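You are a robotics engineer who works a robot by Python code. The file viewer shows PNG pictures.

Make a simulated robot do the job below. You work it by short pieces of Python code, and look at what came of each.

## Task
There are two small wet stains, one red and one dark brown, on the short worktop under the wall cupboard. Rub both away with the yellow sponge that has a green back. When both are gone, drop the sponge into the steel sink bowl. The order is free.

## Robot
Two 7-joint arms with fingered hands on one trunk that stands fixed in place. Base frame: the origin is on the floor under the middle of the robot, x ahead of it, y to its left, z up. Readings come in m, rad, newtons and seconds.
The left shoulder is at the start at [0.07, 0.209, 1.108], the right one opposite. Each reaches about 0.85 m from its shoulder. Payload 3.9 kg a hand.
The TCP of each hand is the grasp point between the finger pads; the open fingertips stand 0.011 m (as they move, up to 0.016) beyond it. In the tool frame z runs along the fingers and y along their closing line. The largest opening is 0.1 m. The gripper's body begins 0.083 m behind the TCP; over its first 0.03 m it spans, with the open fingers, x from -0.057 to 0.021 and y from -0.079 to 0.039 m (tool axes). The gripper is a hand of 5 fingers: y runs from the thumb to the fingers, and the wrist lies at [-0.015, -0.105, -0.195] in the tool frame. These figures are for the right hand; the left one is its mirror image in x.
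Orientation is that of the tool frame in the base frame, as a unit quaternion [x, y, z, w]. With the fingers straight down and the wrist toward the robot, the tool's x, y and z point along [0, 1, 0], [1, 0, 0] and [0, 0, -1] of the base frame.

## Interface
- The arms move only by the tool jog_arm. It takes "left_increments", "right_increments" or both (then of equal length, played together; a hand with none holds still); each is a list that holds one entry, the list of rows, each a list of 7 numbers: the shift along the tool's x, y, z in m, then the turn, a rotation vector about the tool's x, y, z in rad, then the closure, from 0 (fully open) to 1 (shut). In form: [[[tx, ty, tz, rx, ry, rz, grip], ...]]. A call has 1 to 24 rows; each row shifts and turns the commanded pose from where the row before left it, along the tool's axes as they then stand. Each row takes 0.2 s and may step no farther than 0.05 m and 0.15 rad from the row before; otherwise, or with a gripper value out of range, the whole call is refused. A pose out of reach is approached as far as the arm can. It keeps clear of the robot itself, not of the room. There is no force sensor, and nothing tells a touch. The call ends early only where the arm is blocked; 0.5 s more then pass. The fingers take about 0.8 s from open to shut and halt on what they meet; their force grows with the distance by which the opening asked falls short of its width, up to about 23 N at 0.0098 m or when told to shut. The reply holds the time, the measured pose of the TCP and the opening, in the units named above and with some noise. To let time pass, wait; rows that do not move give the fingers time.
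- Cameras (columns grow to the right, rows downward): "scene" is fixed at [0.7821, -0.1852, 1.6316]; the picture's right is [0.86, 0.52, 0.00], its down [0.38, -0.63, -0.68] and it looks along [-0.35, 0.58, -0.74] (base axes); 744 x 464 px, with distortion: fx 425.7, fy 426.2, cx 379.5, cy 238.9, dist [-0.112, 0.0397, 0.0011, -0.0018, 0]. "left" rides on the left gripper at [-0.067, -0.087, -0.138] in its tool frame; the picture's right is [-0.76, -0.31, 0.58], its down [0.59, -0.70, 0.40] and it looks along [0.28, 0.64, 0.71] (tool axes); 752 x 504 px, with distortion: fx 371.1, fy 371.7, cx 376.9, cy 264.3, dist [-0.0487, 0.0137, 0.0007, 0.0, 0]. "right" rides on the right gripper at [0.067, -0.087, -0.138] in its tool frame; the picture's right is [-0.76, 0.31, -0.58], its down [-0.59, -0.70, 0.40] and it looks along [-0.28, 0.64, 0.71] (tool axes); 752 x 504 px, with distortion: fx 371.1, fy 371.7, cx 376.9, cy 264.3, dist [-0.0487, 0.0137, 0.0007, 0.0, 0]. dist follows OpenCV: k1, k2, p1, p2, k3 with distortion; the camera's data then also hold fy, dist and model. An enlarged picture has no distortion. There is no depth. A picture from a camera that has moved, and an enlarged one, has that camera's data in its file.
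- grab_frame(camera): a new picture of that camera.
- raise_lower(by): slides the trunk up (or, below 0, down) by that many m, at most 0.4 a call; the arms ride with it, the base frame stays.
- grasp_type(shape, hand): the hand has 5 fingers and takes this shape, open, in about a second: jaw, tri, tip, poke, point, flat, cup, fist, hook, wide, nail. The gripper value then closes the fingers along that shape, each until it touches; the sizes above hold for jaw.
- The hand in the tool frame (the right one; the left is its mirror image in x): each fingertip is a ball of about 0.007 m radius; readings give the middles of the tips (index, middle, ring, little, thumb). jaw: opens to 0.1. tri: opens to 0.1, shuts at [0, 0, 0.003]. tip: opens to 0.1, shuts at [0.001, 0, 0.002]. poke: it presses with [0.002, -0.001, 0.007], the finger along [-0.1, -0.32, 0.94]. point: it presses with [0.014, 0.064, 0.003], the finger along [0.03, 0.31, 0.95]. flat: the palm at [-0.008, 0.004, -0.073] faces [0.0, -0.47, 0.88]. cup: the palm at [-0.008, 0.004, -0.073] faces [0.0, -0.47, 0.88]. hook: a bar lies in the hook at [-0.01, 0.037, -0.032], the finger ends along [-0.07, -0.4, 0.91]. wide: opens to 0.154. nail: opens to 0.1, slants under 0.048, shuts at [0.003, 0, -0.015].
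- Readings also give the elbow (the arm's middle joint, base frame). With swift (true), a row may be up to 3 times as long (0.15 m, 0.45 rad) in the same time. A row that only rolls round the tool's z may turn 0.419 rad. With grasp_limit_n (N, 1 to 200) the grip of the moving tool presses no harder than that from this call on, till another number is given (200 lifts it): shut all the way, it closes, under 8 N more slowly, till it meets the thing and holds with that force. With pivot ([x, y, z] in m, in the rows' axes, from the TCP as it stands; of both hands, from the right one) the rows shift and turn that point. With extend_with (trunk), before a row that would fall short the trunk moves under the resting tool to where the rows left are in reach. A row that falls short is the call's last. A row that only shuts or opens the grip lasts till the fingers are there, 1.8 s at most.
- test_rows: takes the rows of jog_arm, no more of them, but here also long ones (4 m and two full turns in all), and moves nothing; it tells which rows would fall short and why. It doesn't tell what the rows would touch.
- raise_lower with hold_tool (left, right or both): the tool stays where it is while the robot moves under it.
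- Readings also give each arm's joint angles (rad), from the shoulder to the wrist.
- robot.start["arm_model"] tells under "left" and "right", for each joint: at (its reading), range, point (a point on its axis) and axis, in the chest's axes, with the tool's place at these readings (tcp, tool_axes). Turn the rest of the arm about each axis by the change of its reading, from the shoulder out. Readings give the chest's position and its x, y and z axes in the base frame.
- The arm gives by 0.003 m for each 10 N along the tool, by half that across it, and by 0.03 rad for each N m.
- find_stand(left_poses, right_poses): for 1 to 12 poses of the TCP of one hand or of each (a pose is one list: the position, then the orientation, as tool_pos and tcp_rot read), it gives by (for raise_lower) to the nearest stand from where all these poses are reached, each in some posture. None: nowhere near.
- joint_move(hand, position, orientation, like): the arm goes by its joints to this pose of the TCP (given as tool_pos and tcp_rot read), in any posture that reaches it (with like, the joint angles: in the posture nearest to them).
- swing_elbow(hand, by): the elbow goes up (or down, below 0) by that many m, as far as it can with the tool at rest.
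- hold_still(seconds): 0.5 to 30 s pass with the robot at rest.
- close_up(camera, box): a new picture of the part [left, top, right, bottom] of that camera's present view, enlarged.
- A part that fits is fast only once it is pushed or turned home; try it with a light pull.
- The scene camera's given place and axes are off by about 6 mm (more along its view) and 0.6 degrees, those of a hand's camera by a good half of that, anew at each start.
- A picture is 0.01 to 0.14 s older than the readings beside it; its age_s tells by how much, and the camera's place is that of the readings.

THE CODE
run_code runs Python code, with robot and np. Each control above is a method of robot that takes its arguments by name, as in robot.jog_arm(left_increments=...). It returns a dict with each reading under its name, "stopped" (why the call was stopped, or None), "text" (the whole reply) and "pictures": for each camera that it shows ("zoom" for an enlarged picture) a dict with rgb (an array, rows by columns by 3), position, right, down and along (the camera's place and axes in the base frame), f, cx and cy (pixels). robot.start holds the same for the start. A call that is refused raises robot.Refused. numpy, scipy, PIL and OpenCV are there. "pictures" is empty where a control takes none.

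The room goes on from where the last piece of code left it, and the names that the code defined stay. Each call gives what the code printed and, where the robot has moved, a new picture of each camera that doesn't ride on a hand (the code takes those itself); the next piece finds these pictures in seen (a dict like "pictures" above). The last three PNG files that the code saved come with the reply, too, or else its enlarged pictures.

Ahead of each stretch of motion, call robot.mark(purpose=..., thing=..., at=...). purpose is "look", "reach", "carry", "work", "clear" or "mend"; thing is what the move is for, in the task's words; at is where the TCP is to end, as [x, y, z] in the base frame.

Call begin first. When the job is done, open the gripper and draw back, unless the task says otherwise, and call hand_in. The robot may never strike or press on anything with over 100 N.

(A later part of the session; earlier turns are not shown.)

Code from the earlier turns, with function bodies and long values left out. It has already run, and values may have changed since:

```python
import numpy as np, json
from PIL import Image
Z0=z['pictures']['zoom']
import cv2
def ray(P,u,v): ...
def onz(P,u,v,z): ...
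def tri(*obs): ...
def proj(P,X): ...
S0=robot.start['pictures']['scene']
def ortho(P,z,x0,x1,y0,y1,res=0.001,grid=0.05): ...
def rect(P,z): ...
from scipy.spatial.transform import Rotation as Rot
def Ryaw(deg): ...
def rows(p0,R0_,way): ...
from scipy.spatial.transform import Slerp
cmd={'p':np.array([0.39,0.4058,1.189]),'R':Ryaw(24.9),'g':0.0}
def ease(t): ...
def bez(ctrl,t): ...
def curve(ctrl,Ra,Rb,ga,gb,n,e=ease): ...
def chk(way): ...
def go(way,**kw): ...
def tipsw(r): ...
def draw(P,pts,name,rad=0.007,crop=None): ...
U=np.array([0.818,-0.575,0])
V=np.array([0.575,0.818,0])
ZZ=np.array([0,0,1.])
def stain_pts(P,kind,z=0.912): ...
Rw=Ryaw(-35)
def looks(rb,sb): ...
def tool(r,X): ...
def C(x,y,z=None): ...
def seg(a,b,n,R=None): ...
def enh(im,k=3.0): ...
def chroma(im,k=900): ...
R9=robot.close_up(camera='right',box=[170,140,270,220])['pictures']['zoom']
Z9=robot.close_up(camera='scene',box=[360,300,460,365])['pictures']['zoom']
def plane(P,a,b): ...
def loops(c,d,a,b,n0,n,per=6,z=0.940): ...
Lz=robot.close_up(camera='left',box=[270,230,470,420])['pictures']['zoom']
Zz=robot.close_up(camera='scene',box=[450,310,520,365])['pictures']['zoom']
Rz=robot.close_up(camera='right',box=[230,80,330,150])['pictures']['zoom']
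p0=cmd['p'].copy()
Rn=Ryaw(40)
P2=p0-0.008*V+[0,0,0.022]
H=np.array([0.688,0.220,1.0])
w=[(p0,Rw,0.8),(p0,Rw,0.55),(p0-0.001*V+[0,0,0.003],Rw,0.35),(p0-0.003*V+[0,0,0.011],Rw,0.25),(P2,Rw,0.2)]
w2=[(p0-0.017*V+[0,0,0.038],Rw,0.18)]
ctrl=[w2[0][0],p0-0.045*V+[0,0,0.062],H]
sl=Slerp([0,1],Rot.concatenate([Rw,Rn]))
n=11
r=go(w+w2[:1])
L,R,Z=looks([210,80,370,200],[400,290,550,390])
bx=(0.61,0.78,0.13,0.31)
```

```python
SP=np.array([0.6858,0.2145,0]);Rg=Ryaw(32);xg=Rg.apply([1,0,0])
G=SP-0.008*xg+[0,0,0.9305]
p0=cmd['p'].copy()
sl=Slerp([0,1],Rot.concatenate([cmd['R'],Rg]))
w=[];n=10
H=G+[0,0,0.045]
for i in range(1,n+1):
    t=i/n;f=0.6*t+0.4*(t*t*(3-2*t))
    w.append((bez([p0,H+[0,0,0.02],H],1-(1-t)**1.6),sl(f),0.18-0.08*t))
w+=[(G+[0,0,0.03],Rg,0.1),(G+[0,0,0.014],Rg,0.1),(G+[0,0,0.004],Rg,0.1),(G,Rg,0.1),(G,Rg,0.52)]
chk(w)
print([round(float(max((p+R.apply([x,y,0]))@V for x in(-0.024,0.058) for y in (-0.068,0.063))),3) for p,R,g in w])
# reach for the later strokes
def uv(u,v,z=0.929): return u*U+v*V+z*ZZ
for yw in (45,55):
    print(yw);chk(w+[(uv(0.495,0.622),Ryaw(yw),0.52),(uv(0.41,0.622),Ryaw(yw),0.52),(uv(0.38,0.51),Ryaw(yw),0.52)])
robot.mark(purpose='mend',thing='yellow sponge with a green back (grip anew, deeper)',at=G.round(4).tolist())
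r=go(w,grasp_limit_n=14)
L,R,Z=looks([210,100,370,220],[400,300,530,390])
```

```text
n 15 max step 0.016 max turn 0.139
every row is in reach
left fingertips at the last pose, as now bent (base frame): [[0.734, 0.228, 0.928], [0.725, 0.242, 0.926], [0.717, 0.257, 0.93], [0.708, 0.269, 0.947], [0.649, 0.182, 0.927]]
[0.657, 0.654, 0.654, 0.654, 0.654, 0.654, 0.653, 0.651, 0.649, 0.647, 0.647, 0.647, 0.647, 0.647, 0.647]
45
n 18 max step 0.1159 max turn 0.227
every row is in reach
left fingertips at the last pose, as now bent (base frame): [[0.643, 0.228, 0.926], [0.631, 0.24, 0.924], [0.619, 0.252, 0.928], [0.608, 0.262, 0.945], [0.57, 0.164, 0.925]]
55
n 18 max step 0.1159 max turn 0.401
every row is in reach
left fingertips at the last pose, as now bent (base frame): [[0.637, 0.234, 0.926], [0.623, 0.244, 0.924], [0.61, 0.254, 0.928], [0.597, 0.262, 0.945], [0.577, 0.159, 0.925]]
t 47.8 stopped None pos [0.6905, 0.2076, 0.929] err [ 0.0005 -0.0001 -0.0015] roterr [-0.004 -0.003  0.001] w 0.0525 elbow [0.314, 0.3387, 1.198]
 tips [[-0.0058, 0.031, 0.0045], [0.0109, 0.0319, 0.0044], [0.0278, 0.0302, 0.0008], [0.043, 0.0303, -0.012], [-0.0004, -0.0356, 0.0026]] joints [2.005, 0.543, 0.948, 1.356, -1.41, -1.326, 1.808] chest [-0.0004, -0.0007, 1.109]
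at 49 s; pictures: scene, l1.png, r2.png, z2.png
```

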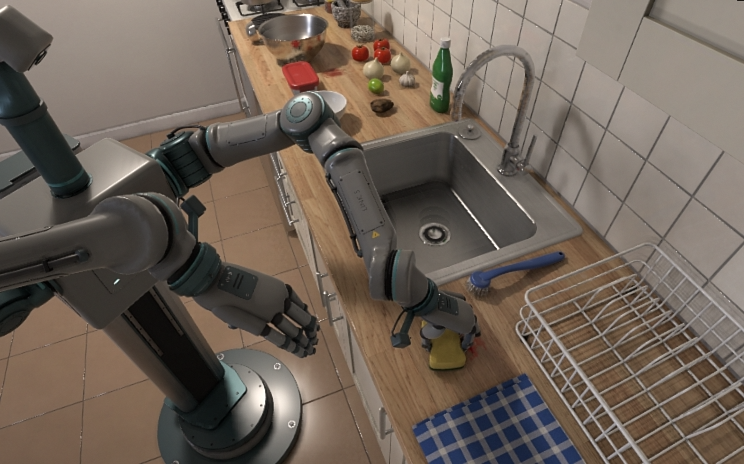

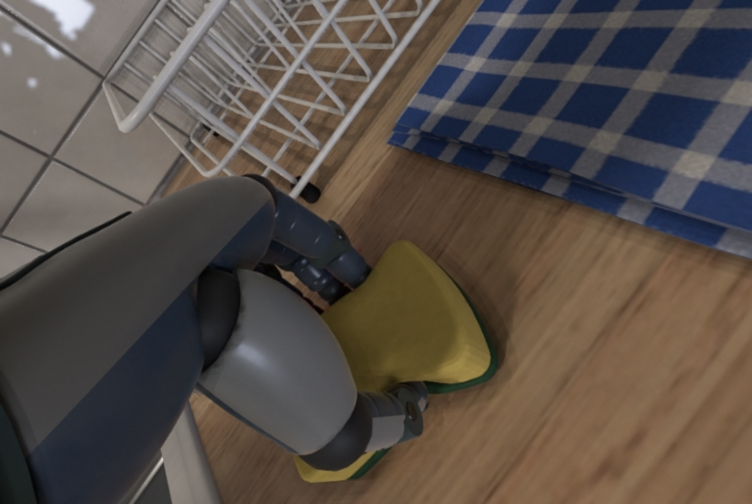

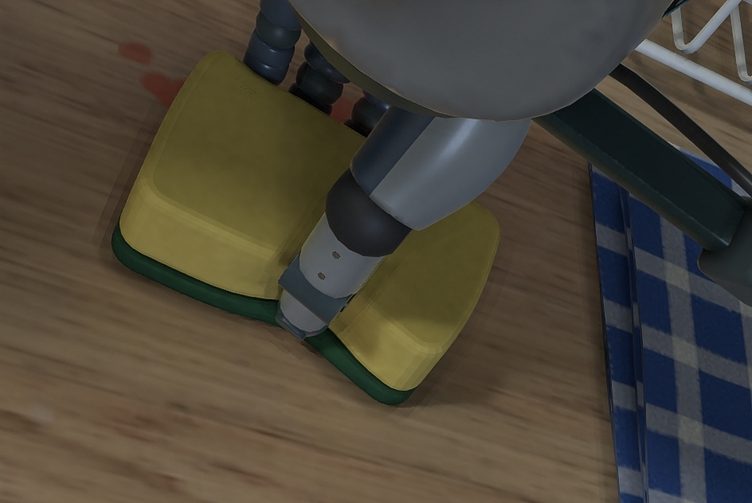

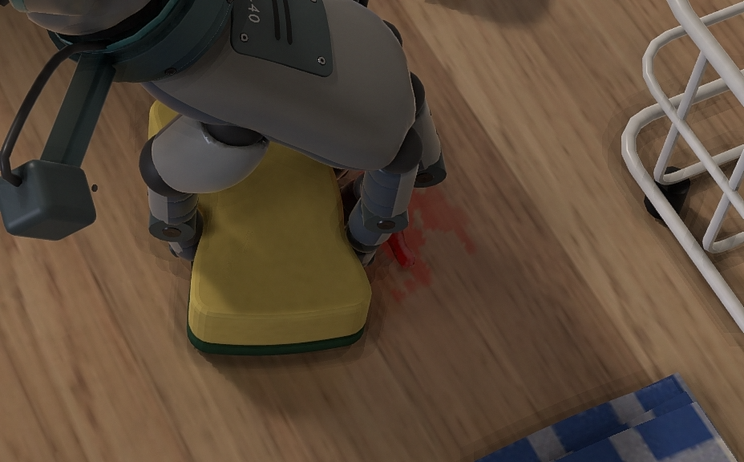

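```python
Rw=Ryaw(52);g=0.52;zp=0.928
def T(u,v,z=None,R=None):
    R=R or Rw
    return uv(u,v,zp if z is None else z)+R.apply([-0.008,0.002,0])
def stroke(a,b,n,R=None):
    R=R or Rw
    return [(a+(b-a)*(0.5*(i/n)+0.5*(0.5-0.5*np.cos(np.pi*i/n))),R,g) for i in range(1,n+1)]
S=T(0.466,0.612)
w=curve([cmd['p'],cmd['p']+[0,0,0.022],S+[0,0,0.025],S],cmd['R'],Rw,g,g,6)
a=T(0.415,0.614);b=T(0.482,0.618);c=T(0.415,0.618);d=T(0.482,0.608);e=T(0.40,0.610)
w+=stroke(S,a,3)+stroke(a,b,3)+stroke(b,c,3)+stroke(c,d,3)+stroke(d,e,4)
chk(w)
print(max(round(float(max((p+R.apply([x,y,0]))@V for x in(-0.024,0.058) for y in (-0.068,0.055))),3) for p,R,_ in w))
robot.mark(purpose='work',thing='red stain, rubbed with the yellow sponge',at=e.round(4).tolist())
r=go(w)
L,R,Z=looks([200,80,370,200],[410,290,540,390])
```

```text
n 22 max step 0.0282 max turn 0.075
every row is in reach
left fingertips at the last pose, as now bent (base frame): [[0.707, 0.282, 0.923], [0.693, 0.291, 0.923], [0.677, 0.299, 0.926], [0.665, 0.308, 0.938], [0.666, 0.237, 0.923]]
0.677
t 54.1 stopped None pos [0.6878, 0.2659, 0.9283] err [0.0023 0.0003 0.0003] roterr [-0.003 -0.001 -0.001] w 0.0375 elbow [0.3152, 0.3344, 1.2033]
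 tips [[-0.0054, 0.0248, 0.0041], [0.0098, 0.0246, 0.0037], [0.0275, 0.0188, 0.0011], [0.0427, 0.0186, -0.0108], [-0.0018, -0.035, 0.0039]] joints [2.005, 0.532, 0.888, 1.265, -1.302, -1.503, 2.077] chest [-0.0003, -0.0004, 1.1093]
at 54 s; pictures: scene, l1.png, r2.png, z2.png
```

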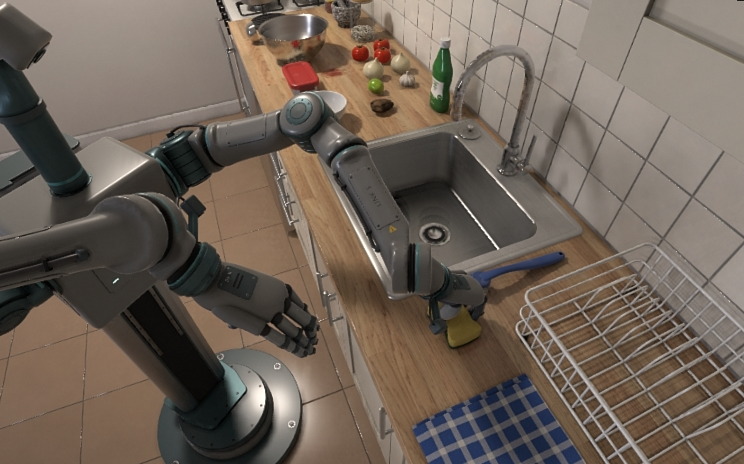

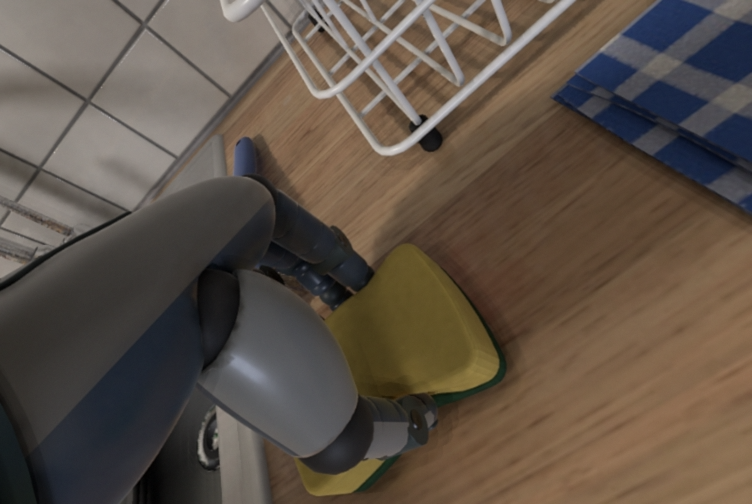

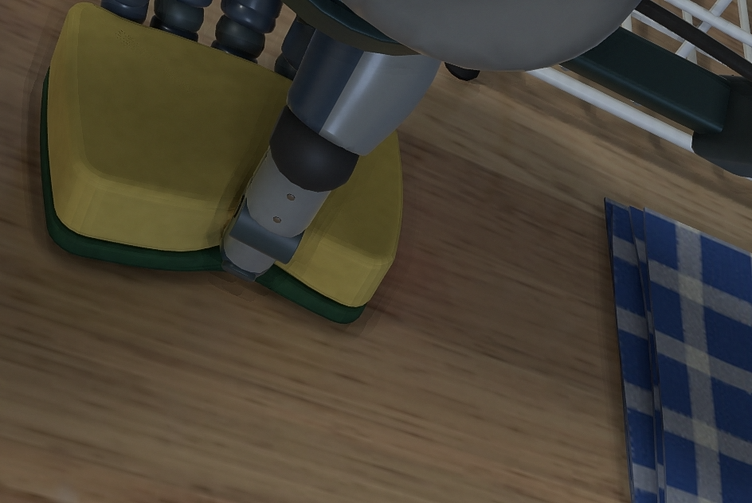

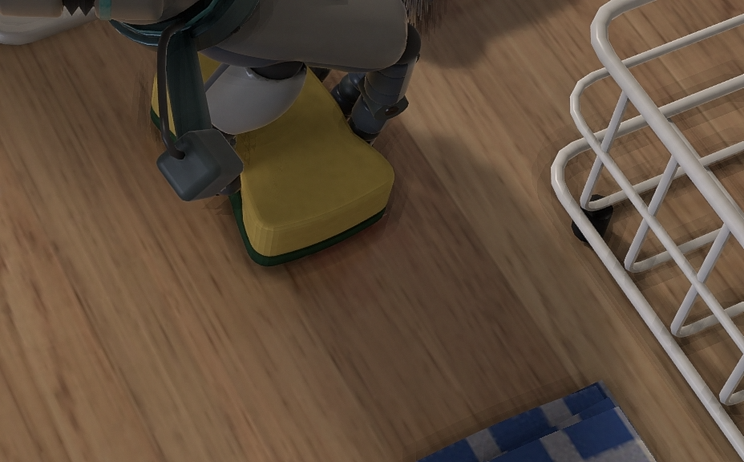

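```python
def chm(im,a,b,k):
    f=cv2.GaussianBlur(im.astype(np.float32),(0,0),2)+1
    c=np.log(f[...,a]/f[...,b]);ok=im.sum(2)>30;c-=np.median(c[ok])
    return np.repeat(np.clip(128+k*c,0,255).astype(np.uint8)[...,None],3,2)
def survey(extra=(),bx=(0.55,0.80,0.13,0.33),res=0.0006,name='o1.png'):
    Zs=robot.close_up(camera='scene',box=[370,290,520,385])['pictures']['zoom']
    Rs=robot.close_up(camera='right',box=[170,85,350,225])['pictures']['zoom']
    Ps=[Zs,Rs]+list(extra)
    ims=[ortho(P,0.912,*bx,res,0) for P in Ps]
    Image.fromarray(np.vstack([np.hstack([ortho(P,0.912,*bx,res,0.02) for P in Ps]),np.hstack([chm(i,0,1,1100) for i in ims]),np.hstack([chm(i,0,2,600) for i in ims])])).save(name)
    return Zs,Rs
Za,Ra=survey([L,Z0])
```

```text
at 54 s; pictures: o1.png
```

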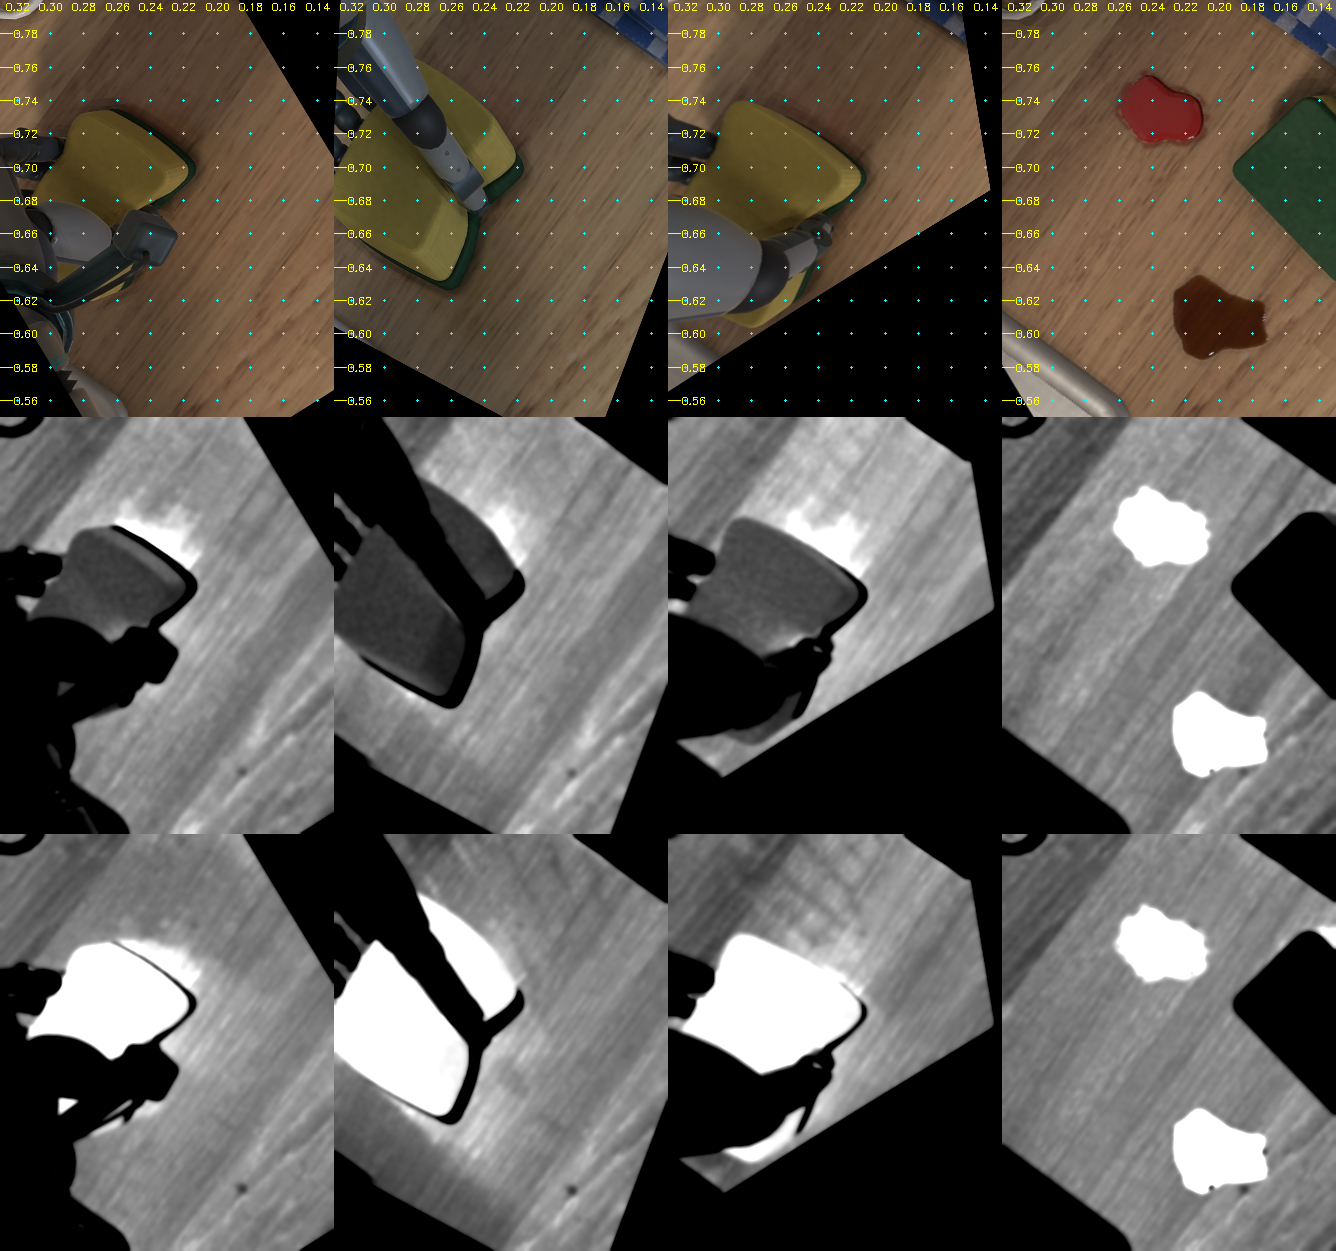

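```python
R9b=robot.close_up(camera='right',box=[170,140,270,220])['pictures']['zoom']
Z9b=robot.close_up(camera='scene',box=[360,300,460,365])['pictures']['zoom']
bx=(0.56,0.66,0.15,0.25)
ims=[ortho(P,0.912,*bx,0.0003,0) for P in (R9,R9b,Z9,Z9b)]
Image.fromarray(np.vstack([np.hstack([enh(i) for i in ims]),np.hstack([chm(i,0,2,1000) for i in ims])])).save('o1.png')
```

```text
at 54 s; pictures: o1.png
```

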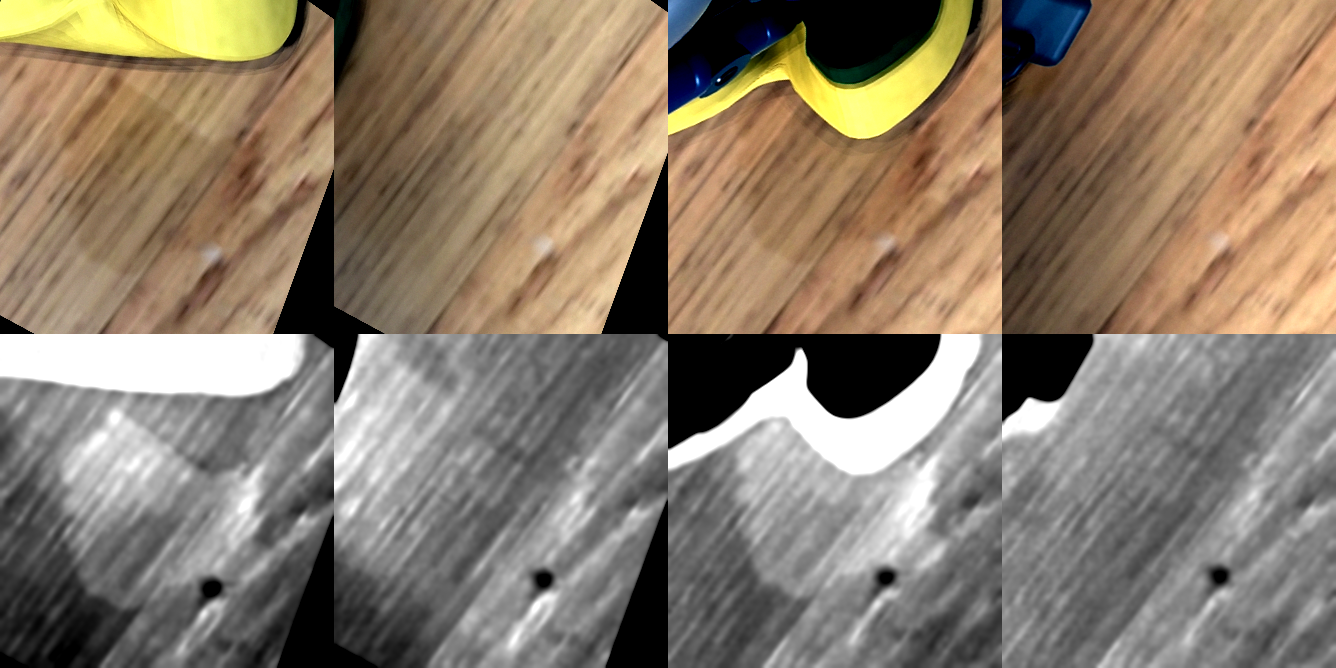

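```python
for z in (1.05,1.10,1.15,1.2):
    X=onz(S0,457,118,z);print('spout',z,X.round(3),round(X@U,3),round(X@V,3))
X=onz(S0,512,170,0.92);print('tap base',X.round(3),round(X@U,3),round(X@V,3))
p0=cmd['p'].copy()
a=T(0.483,0.620);b=T(0.415,0.620);c=T(0.483,0.605);d=T(0.405,0.605)
w=stroke(p0,a,4)+stroke(a,b,3)+stroke(b,c,3)+stroke(c,d,4)
M=uv(0.27,0.645,0.995);Rs=Ryaw(47)
w+=curve([d,d+[0,0,0.05],M+0.06*U,M],Rw,Rs,g,g,7)
chk(w)
robot.mark(purpose='work',thing='red stain, rubbed with the yellow sponge',at=d.round(4).tolist())
r=go(w[:14])
robot.mark(purpose='carry',thing='yellow sponge, to the steel sink bowl',at=uv(0.15,0.68,0.875).round(4).tolist())
r=go(w[14:])
L=robot.grab_frame(camera='left')['pictures']['left'];Image.fromarray(L['rgb']).save('l1.png')
Zb,Rb=survey([L,Z0]);Image.fromarray(Zb['rgb']).save('z2.png')
```

```text
spout 1.05 [0.459 0.736 1.05 ] -0.048 0.866
spout 1.1 [0.487 0.657 1.1  ] 0.02 0.817
spout 1.15 [0.515 0.578 1.15 ] 0.089 0.769
spout 1.2 [0.542 0.499 1.2  ] 0.157 0.72
tap base [0.621 0.78  0.92 ] 0.06 0.995
n 21 max step 0.0333 max turn 0.016
every row is in reach
left fingertips at the last pose, as now bent (base frame): [[0.614, 0.387, 0.99], [0.601, 0.397, 0.99], [0.585, 0.405, 0.993], [0.574, 0.416, 1.005], [0.571, 0.345, 0.99]]
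t 57.8 stopped None pos [0.687, 0.2574, 0.9283] err [ 0.0003 -0.0013  0.0003] roterr [-0.004 -0.001  0.003] w 0.0376 elbow [0.314, 0.3305, 1.1995]
 tips [[-0.0054, 0.0248, 0.0041], [0.0098, 0.0246, 0.0037], [0.0275, 0.0188, 0.0011], [0.0427, 0.0186, -0.0108], [-0.0018, -0.035, 0.0039]] joints [2.007, 0.511, 0.888, 1.255, -1.288, -1.508, 2.084] chest [-0.0004, -0.0003, 1.1083]
t 59.5 stopped None pos [0.5919, 0.3728, 0.9933] err [ 0.0002  0.0004 -0.0017] roterr [ 0.002 -0.005  0.006] w 0.0375 elbow [0.2024, 0.4469, 1.2066]
 tips [[-0.0054, 0.0248, 0.0041], [0.0098, 0.0246, 0.0037], [0.0275, 0.0188, 0.0011], [0.0427, 0.0186, -0.0108], [-0.0018, -0.035, 0.0039]] joints [2.347, 1.042, 0.82, 1.71, -1.381, -1.609, 1.913] chest [-0.0008, 0.0003, 1.1085]
at 60 s; pictures: scene, l1.png, o1.png, z2.png
```

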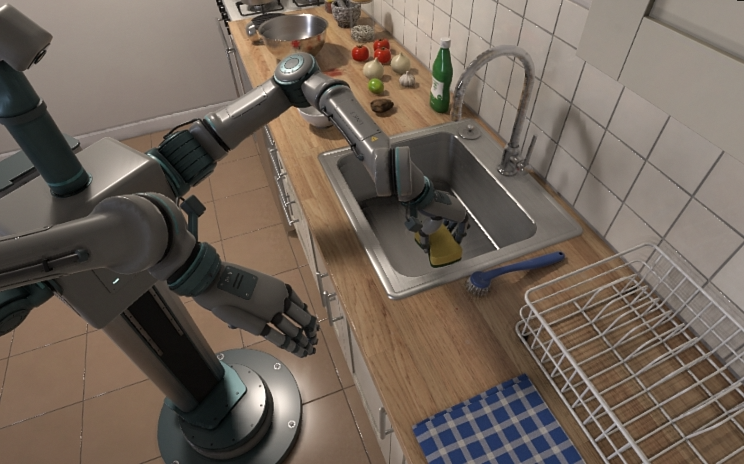

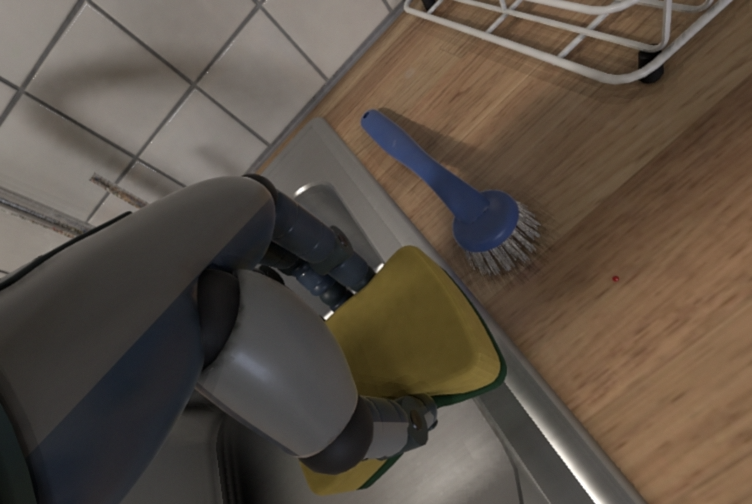

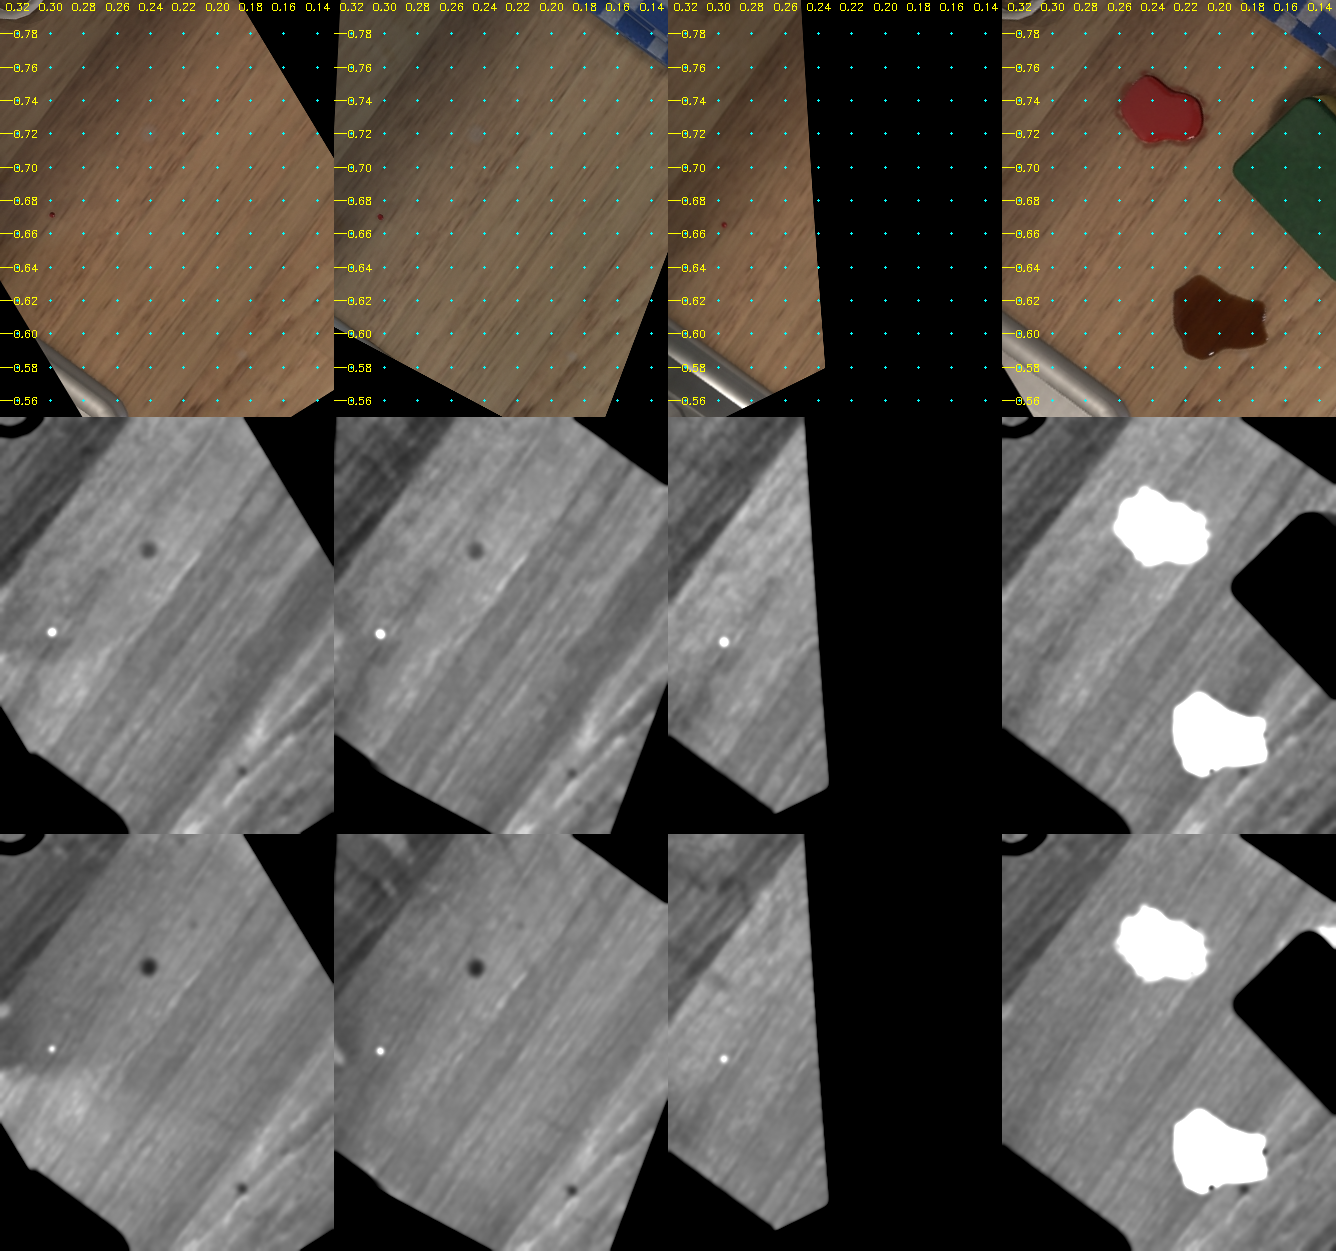

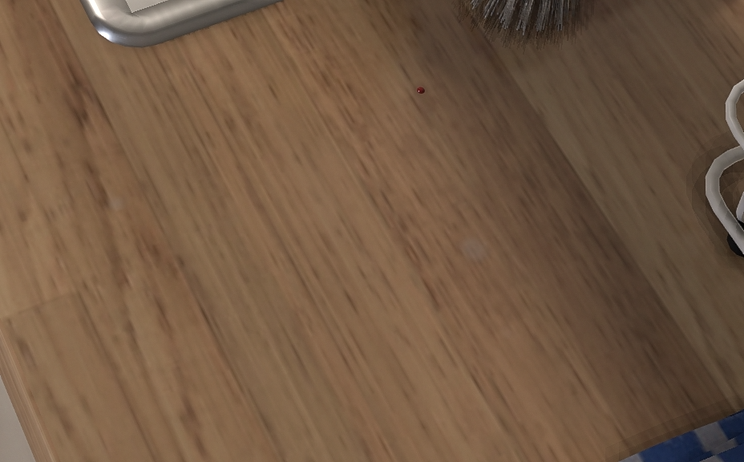

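```python
D,e=tri((Zb,420,90),(L,616,278));print(D,e,D@U,D@V)
p0=cmd['p'].copy()
S=uv(0.403,0.621,zp);a=uv(0.432,0.618,zp);b=uv(0.400,0.621,zp);c=uv(0.42,0.612,zp)
w=curve([p0,uv(0.38,0.622,1.0),S+[0,0,0.05],S],cmd['R'],Rw,g,g,8)
w+=stroke(S,a,2)+stroke(a,b,2)+stroke(b,c,2)
M=uv(0.27,0.645,0.995)
w2=curve([c,c+[0,0,0.06],M+0.07*U,M],Rw,Rs,g,g,8)
chk(w+w2)
robot.mark(purpose='work',thing='last droplet of the red stain, rubbed with the yellow sponge',at=c.round(4).tolist())
r=go(w)
robot.mark(purpose='carry',thing='yellow sponge, to the steel sink bowl',at=uv(0.15,0.68,0.875).round(4).tolist())
r=go(w2)
L=robot.grab_frame(camera='left')['pictures']['left'];Image.fromarray(L['rgb']).save('l1.png')
Zc,Rc=survey([L,Z0],bx=(0.55,0.80,0.13,0.36),res=0.0007);Image.fromarray(Zc['rgb']).save('z2.png')
```

```text
[0.66909183 0.29872201 0.90843689] [0.0027690538967948797, 0.002769053896794816] 0.37555195854698276 0.6290824106196706
n 22 max step 0.0303 max turn 0.014
every row is in reach
left fingertips at the last pose, as now bent (base frame): [[0.614, 0.387, 0.99], [0.601, 0.397, 0.99], [0.585, 0.405, 0.993], [0.574, 0.416, 1.005], [0.571, 0.345, 0.99]]
t 62.7 stopped None pos [0.6966, 0.2591, 0.9277] err [ 0.0011 -0.     -0.0003] roterr [ 0.001 -0.003  0.001] w 0.0376 elbow [0.3209, 0.3208, 1.1977]
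 tips [[-0.0054, 0.0248, 0.0041], [0.0098, 0.0246, 0.0037], [0.0275, 0.0188, 0.0011], [0.0427, 0.0186, -0.0108], [-0.0007, -0.0351, 0.0047]] joints [1.99, 0.487, 0.883, 1.196, -1.272, -1.491, 2.044] chest [-0.0015, 0.0002, 1.1089]
t 64.7 stopped None pos [0.5935, 0.373, 0.9931] err [ 0.0018  0.0006 -0.0019] roterr [-0.003 -0.001 -0.003] w 0.0376 elbow [0.2036, 0.4435, 1.2139]
 tips [[-0.0054, 0.0248, 0.0041], [0.0098, 0.0246, 0.0037], [0.0275, 0.0188, 0.0011], [0.0427, 0.0186, -0.0108], [-0.0007, -0.0351, 0.0047]] joints [2.363, 1.025, 0.796, 1.702, -1.37, -1.6, 1.913] chest [-0.0013, 0.0006, 1.1089]
at 65 s; pictures: scene, l1.png, o1.png, z2.png
```

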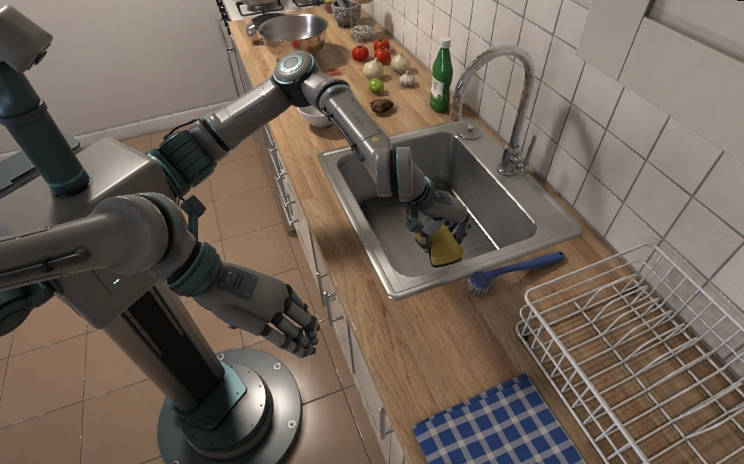

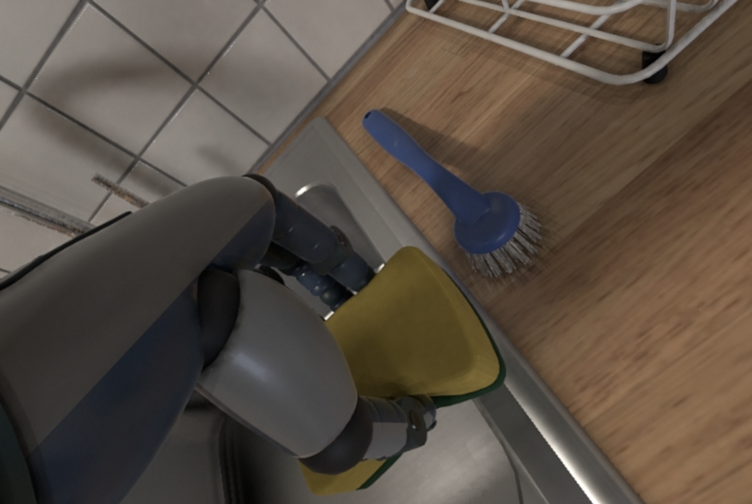

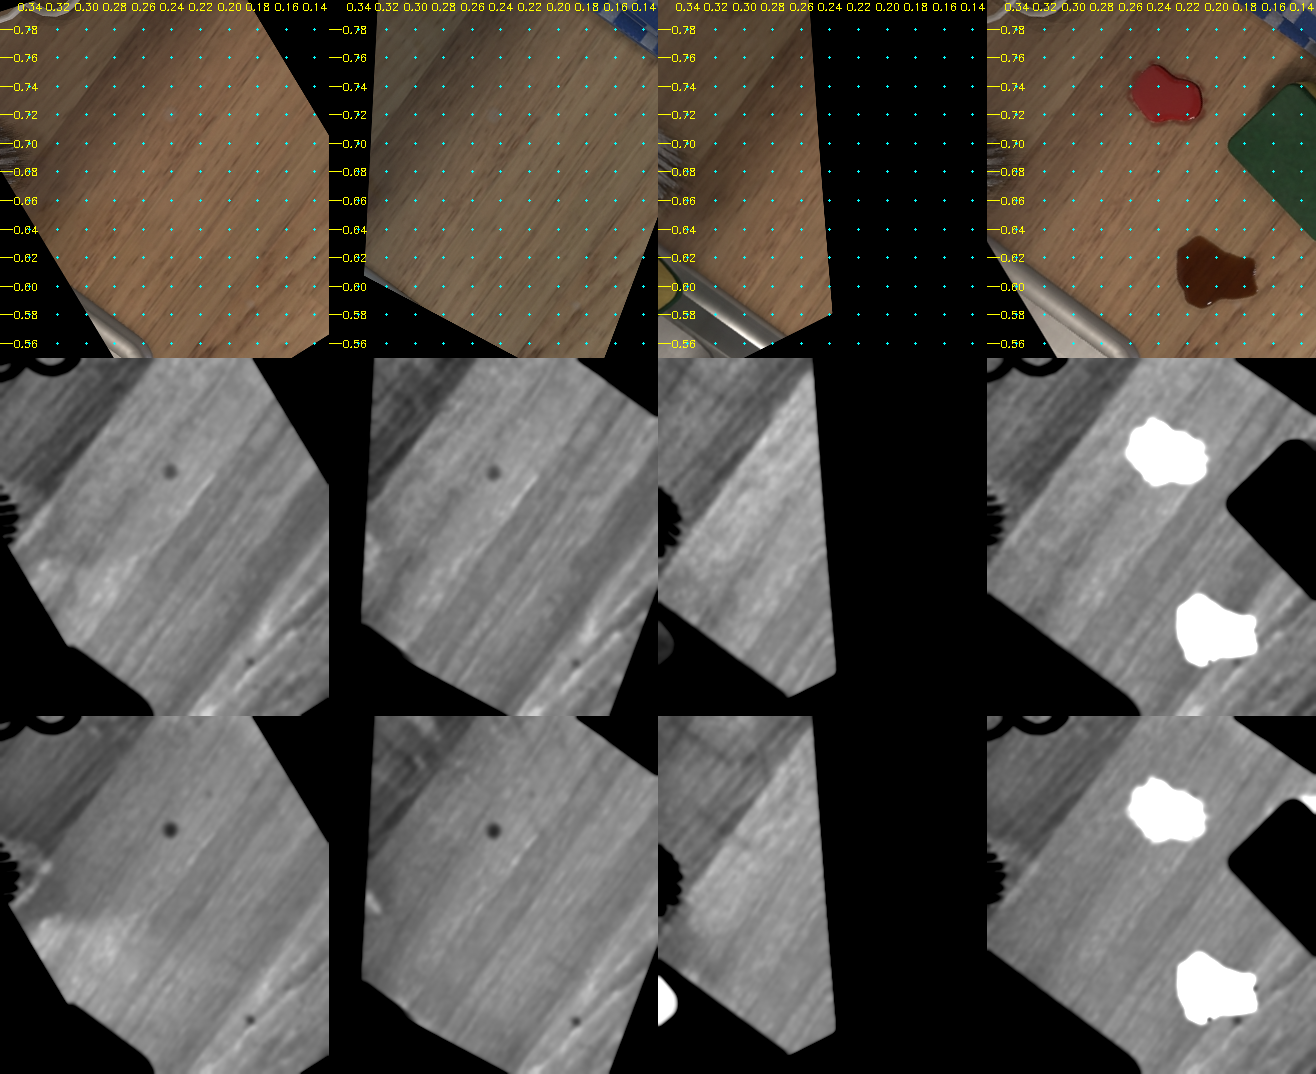

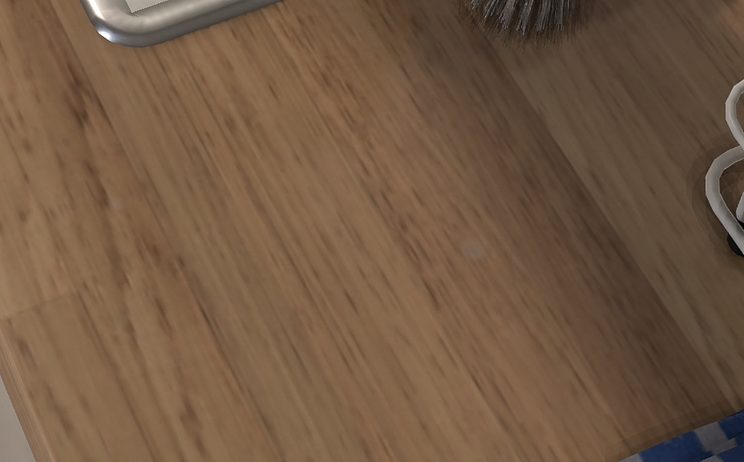

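```python
Zd=robot.close_up(camera='scene',box=[350,260,570,420])['pictures']['zoom'];Image.fromarray(Zd['rgb']).save('z2.png')
Rd=robot.close_up(camera='right',box=[130,40,400,290])['pictures']['zoom'];Image.fromarray(Rd['rgb']).save('r2.png')
Ze=robot.close_up(camera='scene',box=[445,320,505,365])['pictures']['zoom'];Image.fromarray(Ze['rgb']).save('z3.png')
```

```text
at 65 s; pictures: z2.png, r2.png, z3.png
```

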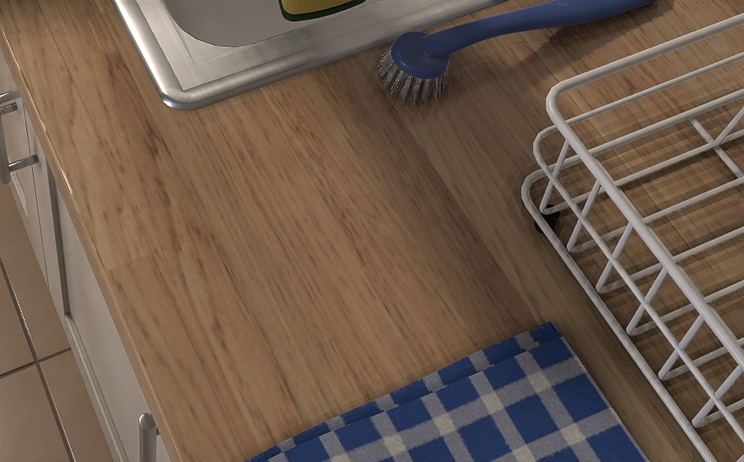

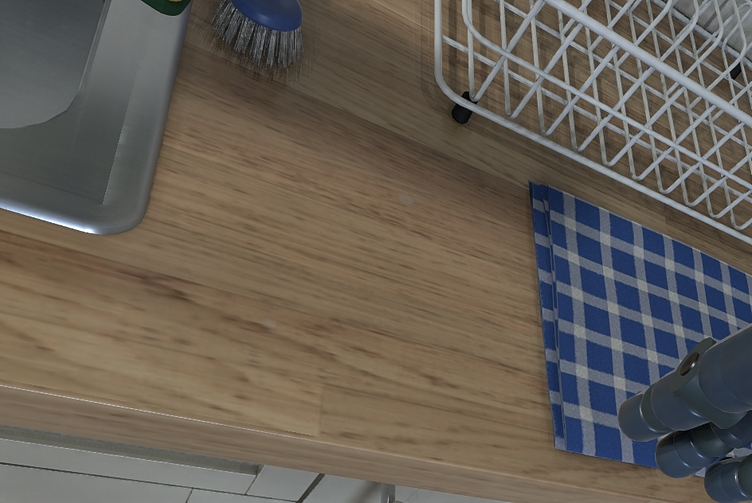

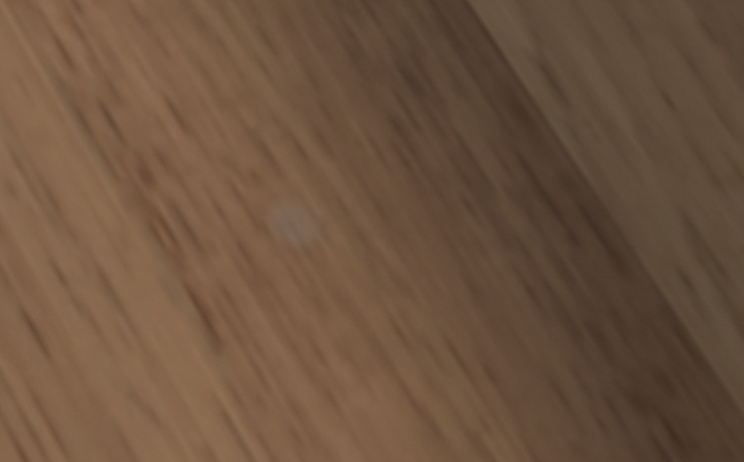

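```python
p0=cmd['p'].copy()
Dp=uv(0.14,0.68,0.875);Rd_=Ryaw(45)
w=curve([p0,uv(0.15,0.675,1.0),Dp+[0,0,0.08],Dp],cmd['R'],Rd_,g,g,9)
Eend=uv(0.12,0.56,1.10)
wo=[(Dp,Rd_,0.0),(Dp,Rd_,0.0)]
w2=curve([Dp,Dp+[0,0,0.17],Eend],Rd_,Ryaw(38),0,0,9)
chk(w+wo+w2)
robot.mark(purpose='carry',thing='yellow sponge, into the steel sink bowl',at=Dp.round(4).tolist())
r=go(w)
robot.mark(purpose='clear',thing='yellow sponge, dropped into the steel sink bowl',at=Eend.round(4).tolist())
r=go(wo+w2)
L=robot.grab_frame(camera='left')['pictures']['left'];Image.fromarray(L['rgb']).save('l1.png')
Zf=robot.close_up(camera='scene',box=[320,130,580,400])['pictures']['zoom'];Image.fromarray(Zf['rgb']).save('z2.png')
```

```text
n 20 max step 0.0399 max turn 0.018
every row is in reach
left fingertips at the last pose, as now bent (base frame): [[0.445, 0.4, 1.095], [0.433, 0.413, 1.095], [0.419, 0.423, 1.098], [0.41, 0.435, 1.11], [0.394, 0.367, 1.095]]
t 66.9 stopped None pos [0.5066, 0.476, 0.8749] err [ 0.0011  0.0003 -0.0001] roterr [-0.003 -0.001 -0.001] w 0.0376 elbow [0.0931, 0.4972, 1.1021]
 tips [[-0.0054, 0.0248, 0.0041], [0.0098, 0.0246, 0.0037], [0.0275, 0.0188, 0.0011], [0.0427, 0.0186, -0.0108], [-0.0007, -0.0351, 0.0047]] joints [2.396, 1.597, 0.644, 1.93, -1.815, -1.468, 1.689] chest [0.0006, 0.0003, 1.1097]
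t 70.3 stopped None pos [0.4215, 0.3894, 1.098] err [ 0.0013  0.0003 -0.002 ] roterr [-0.001 -0.002  0.004] w 0.099 elbow [0.087, 0.5004, 1.1164]
 tips [[-0.0065, 0.0567, -0.0004], [0.0109, 0.0571, 0.0044], [0.0288, 0.0588, -0.0006], [0.0438, 0.0528, -0.0209], [0.0003, -0.0581, 0.0028]] joints [2.716, 1.604, 1.049, 2.185, -0.984, -2.354, 1.963] chest [0.0005, 0.0003, 1.1097]
at 70 s; pictures: scene, l1.png, z2.png
```

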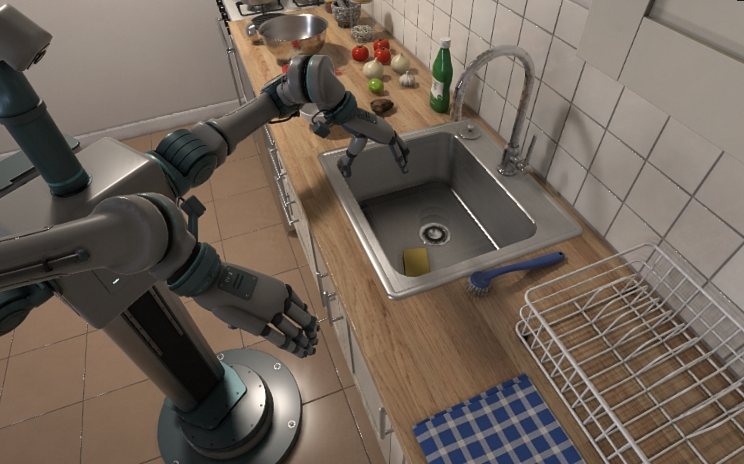

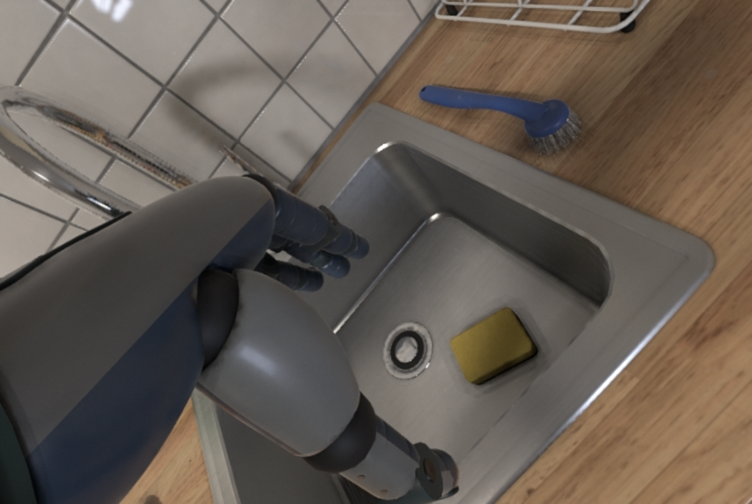

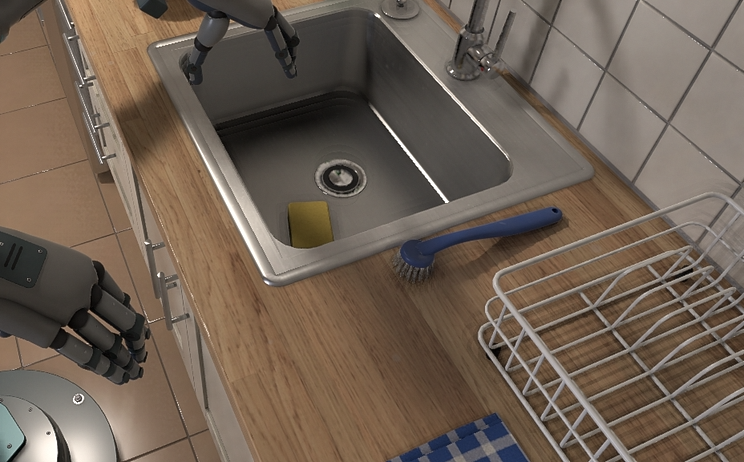

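Request:
hand_in()

```text
Handed in.
```

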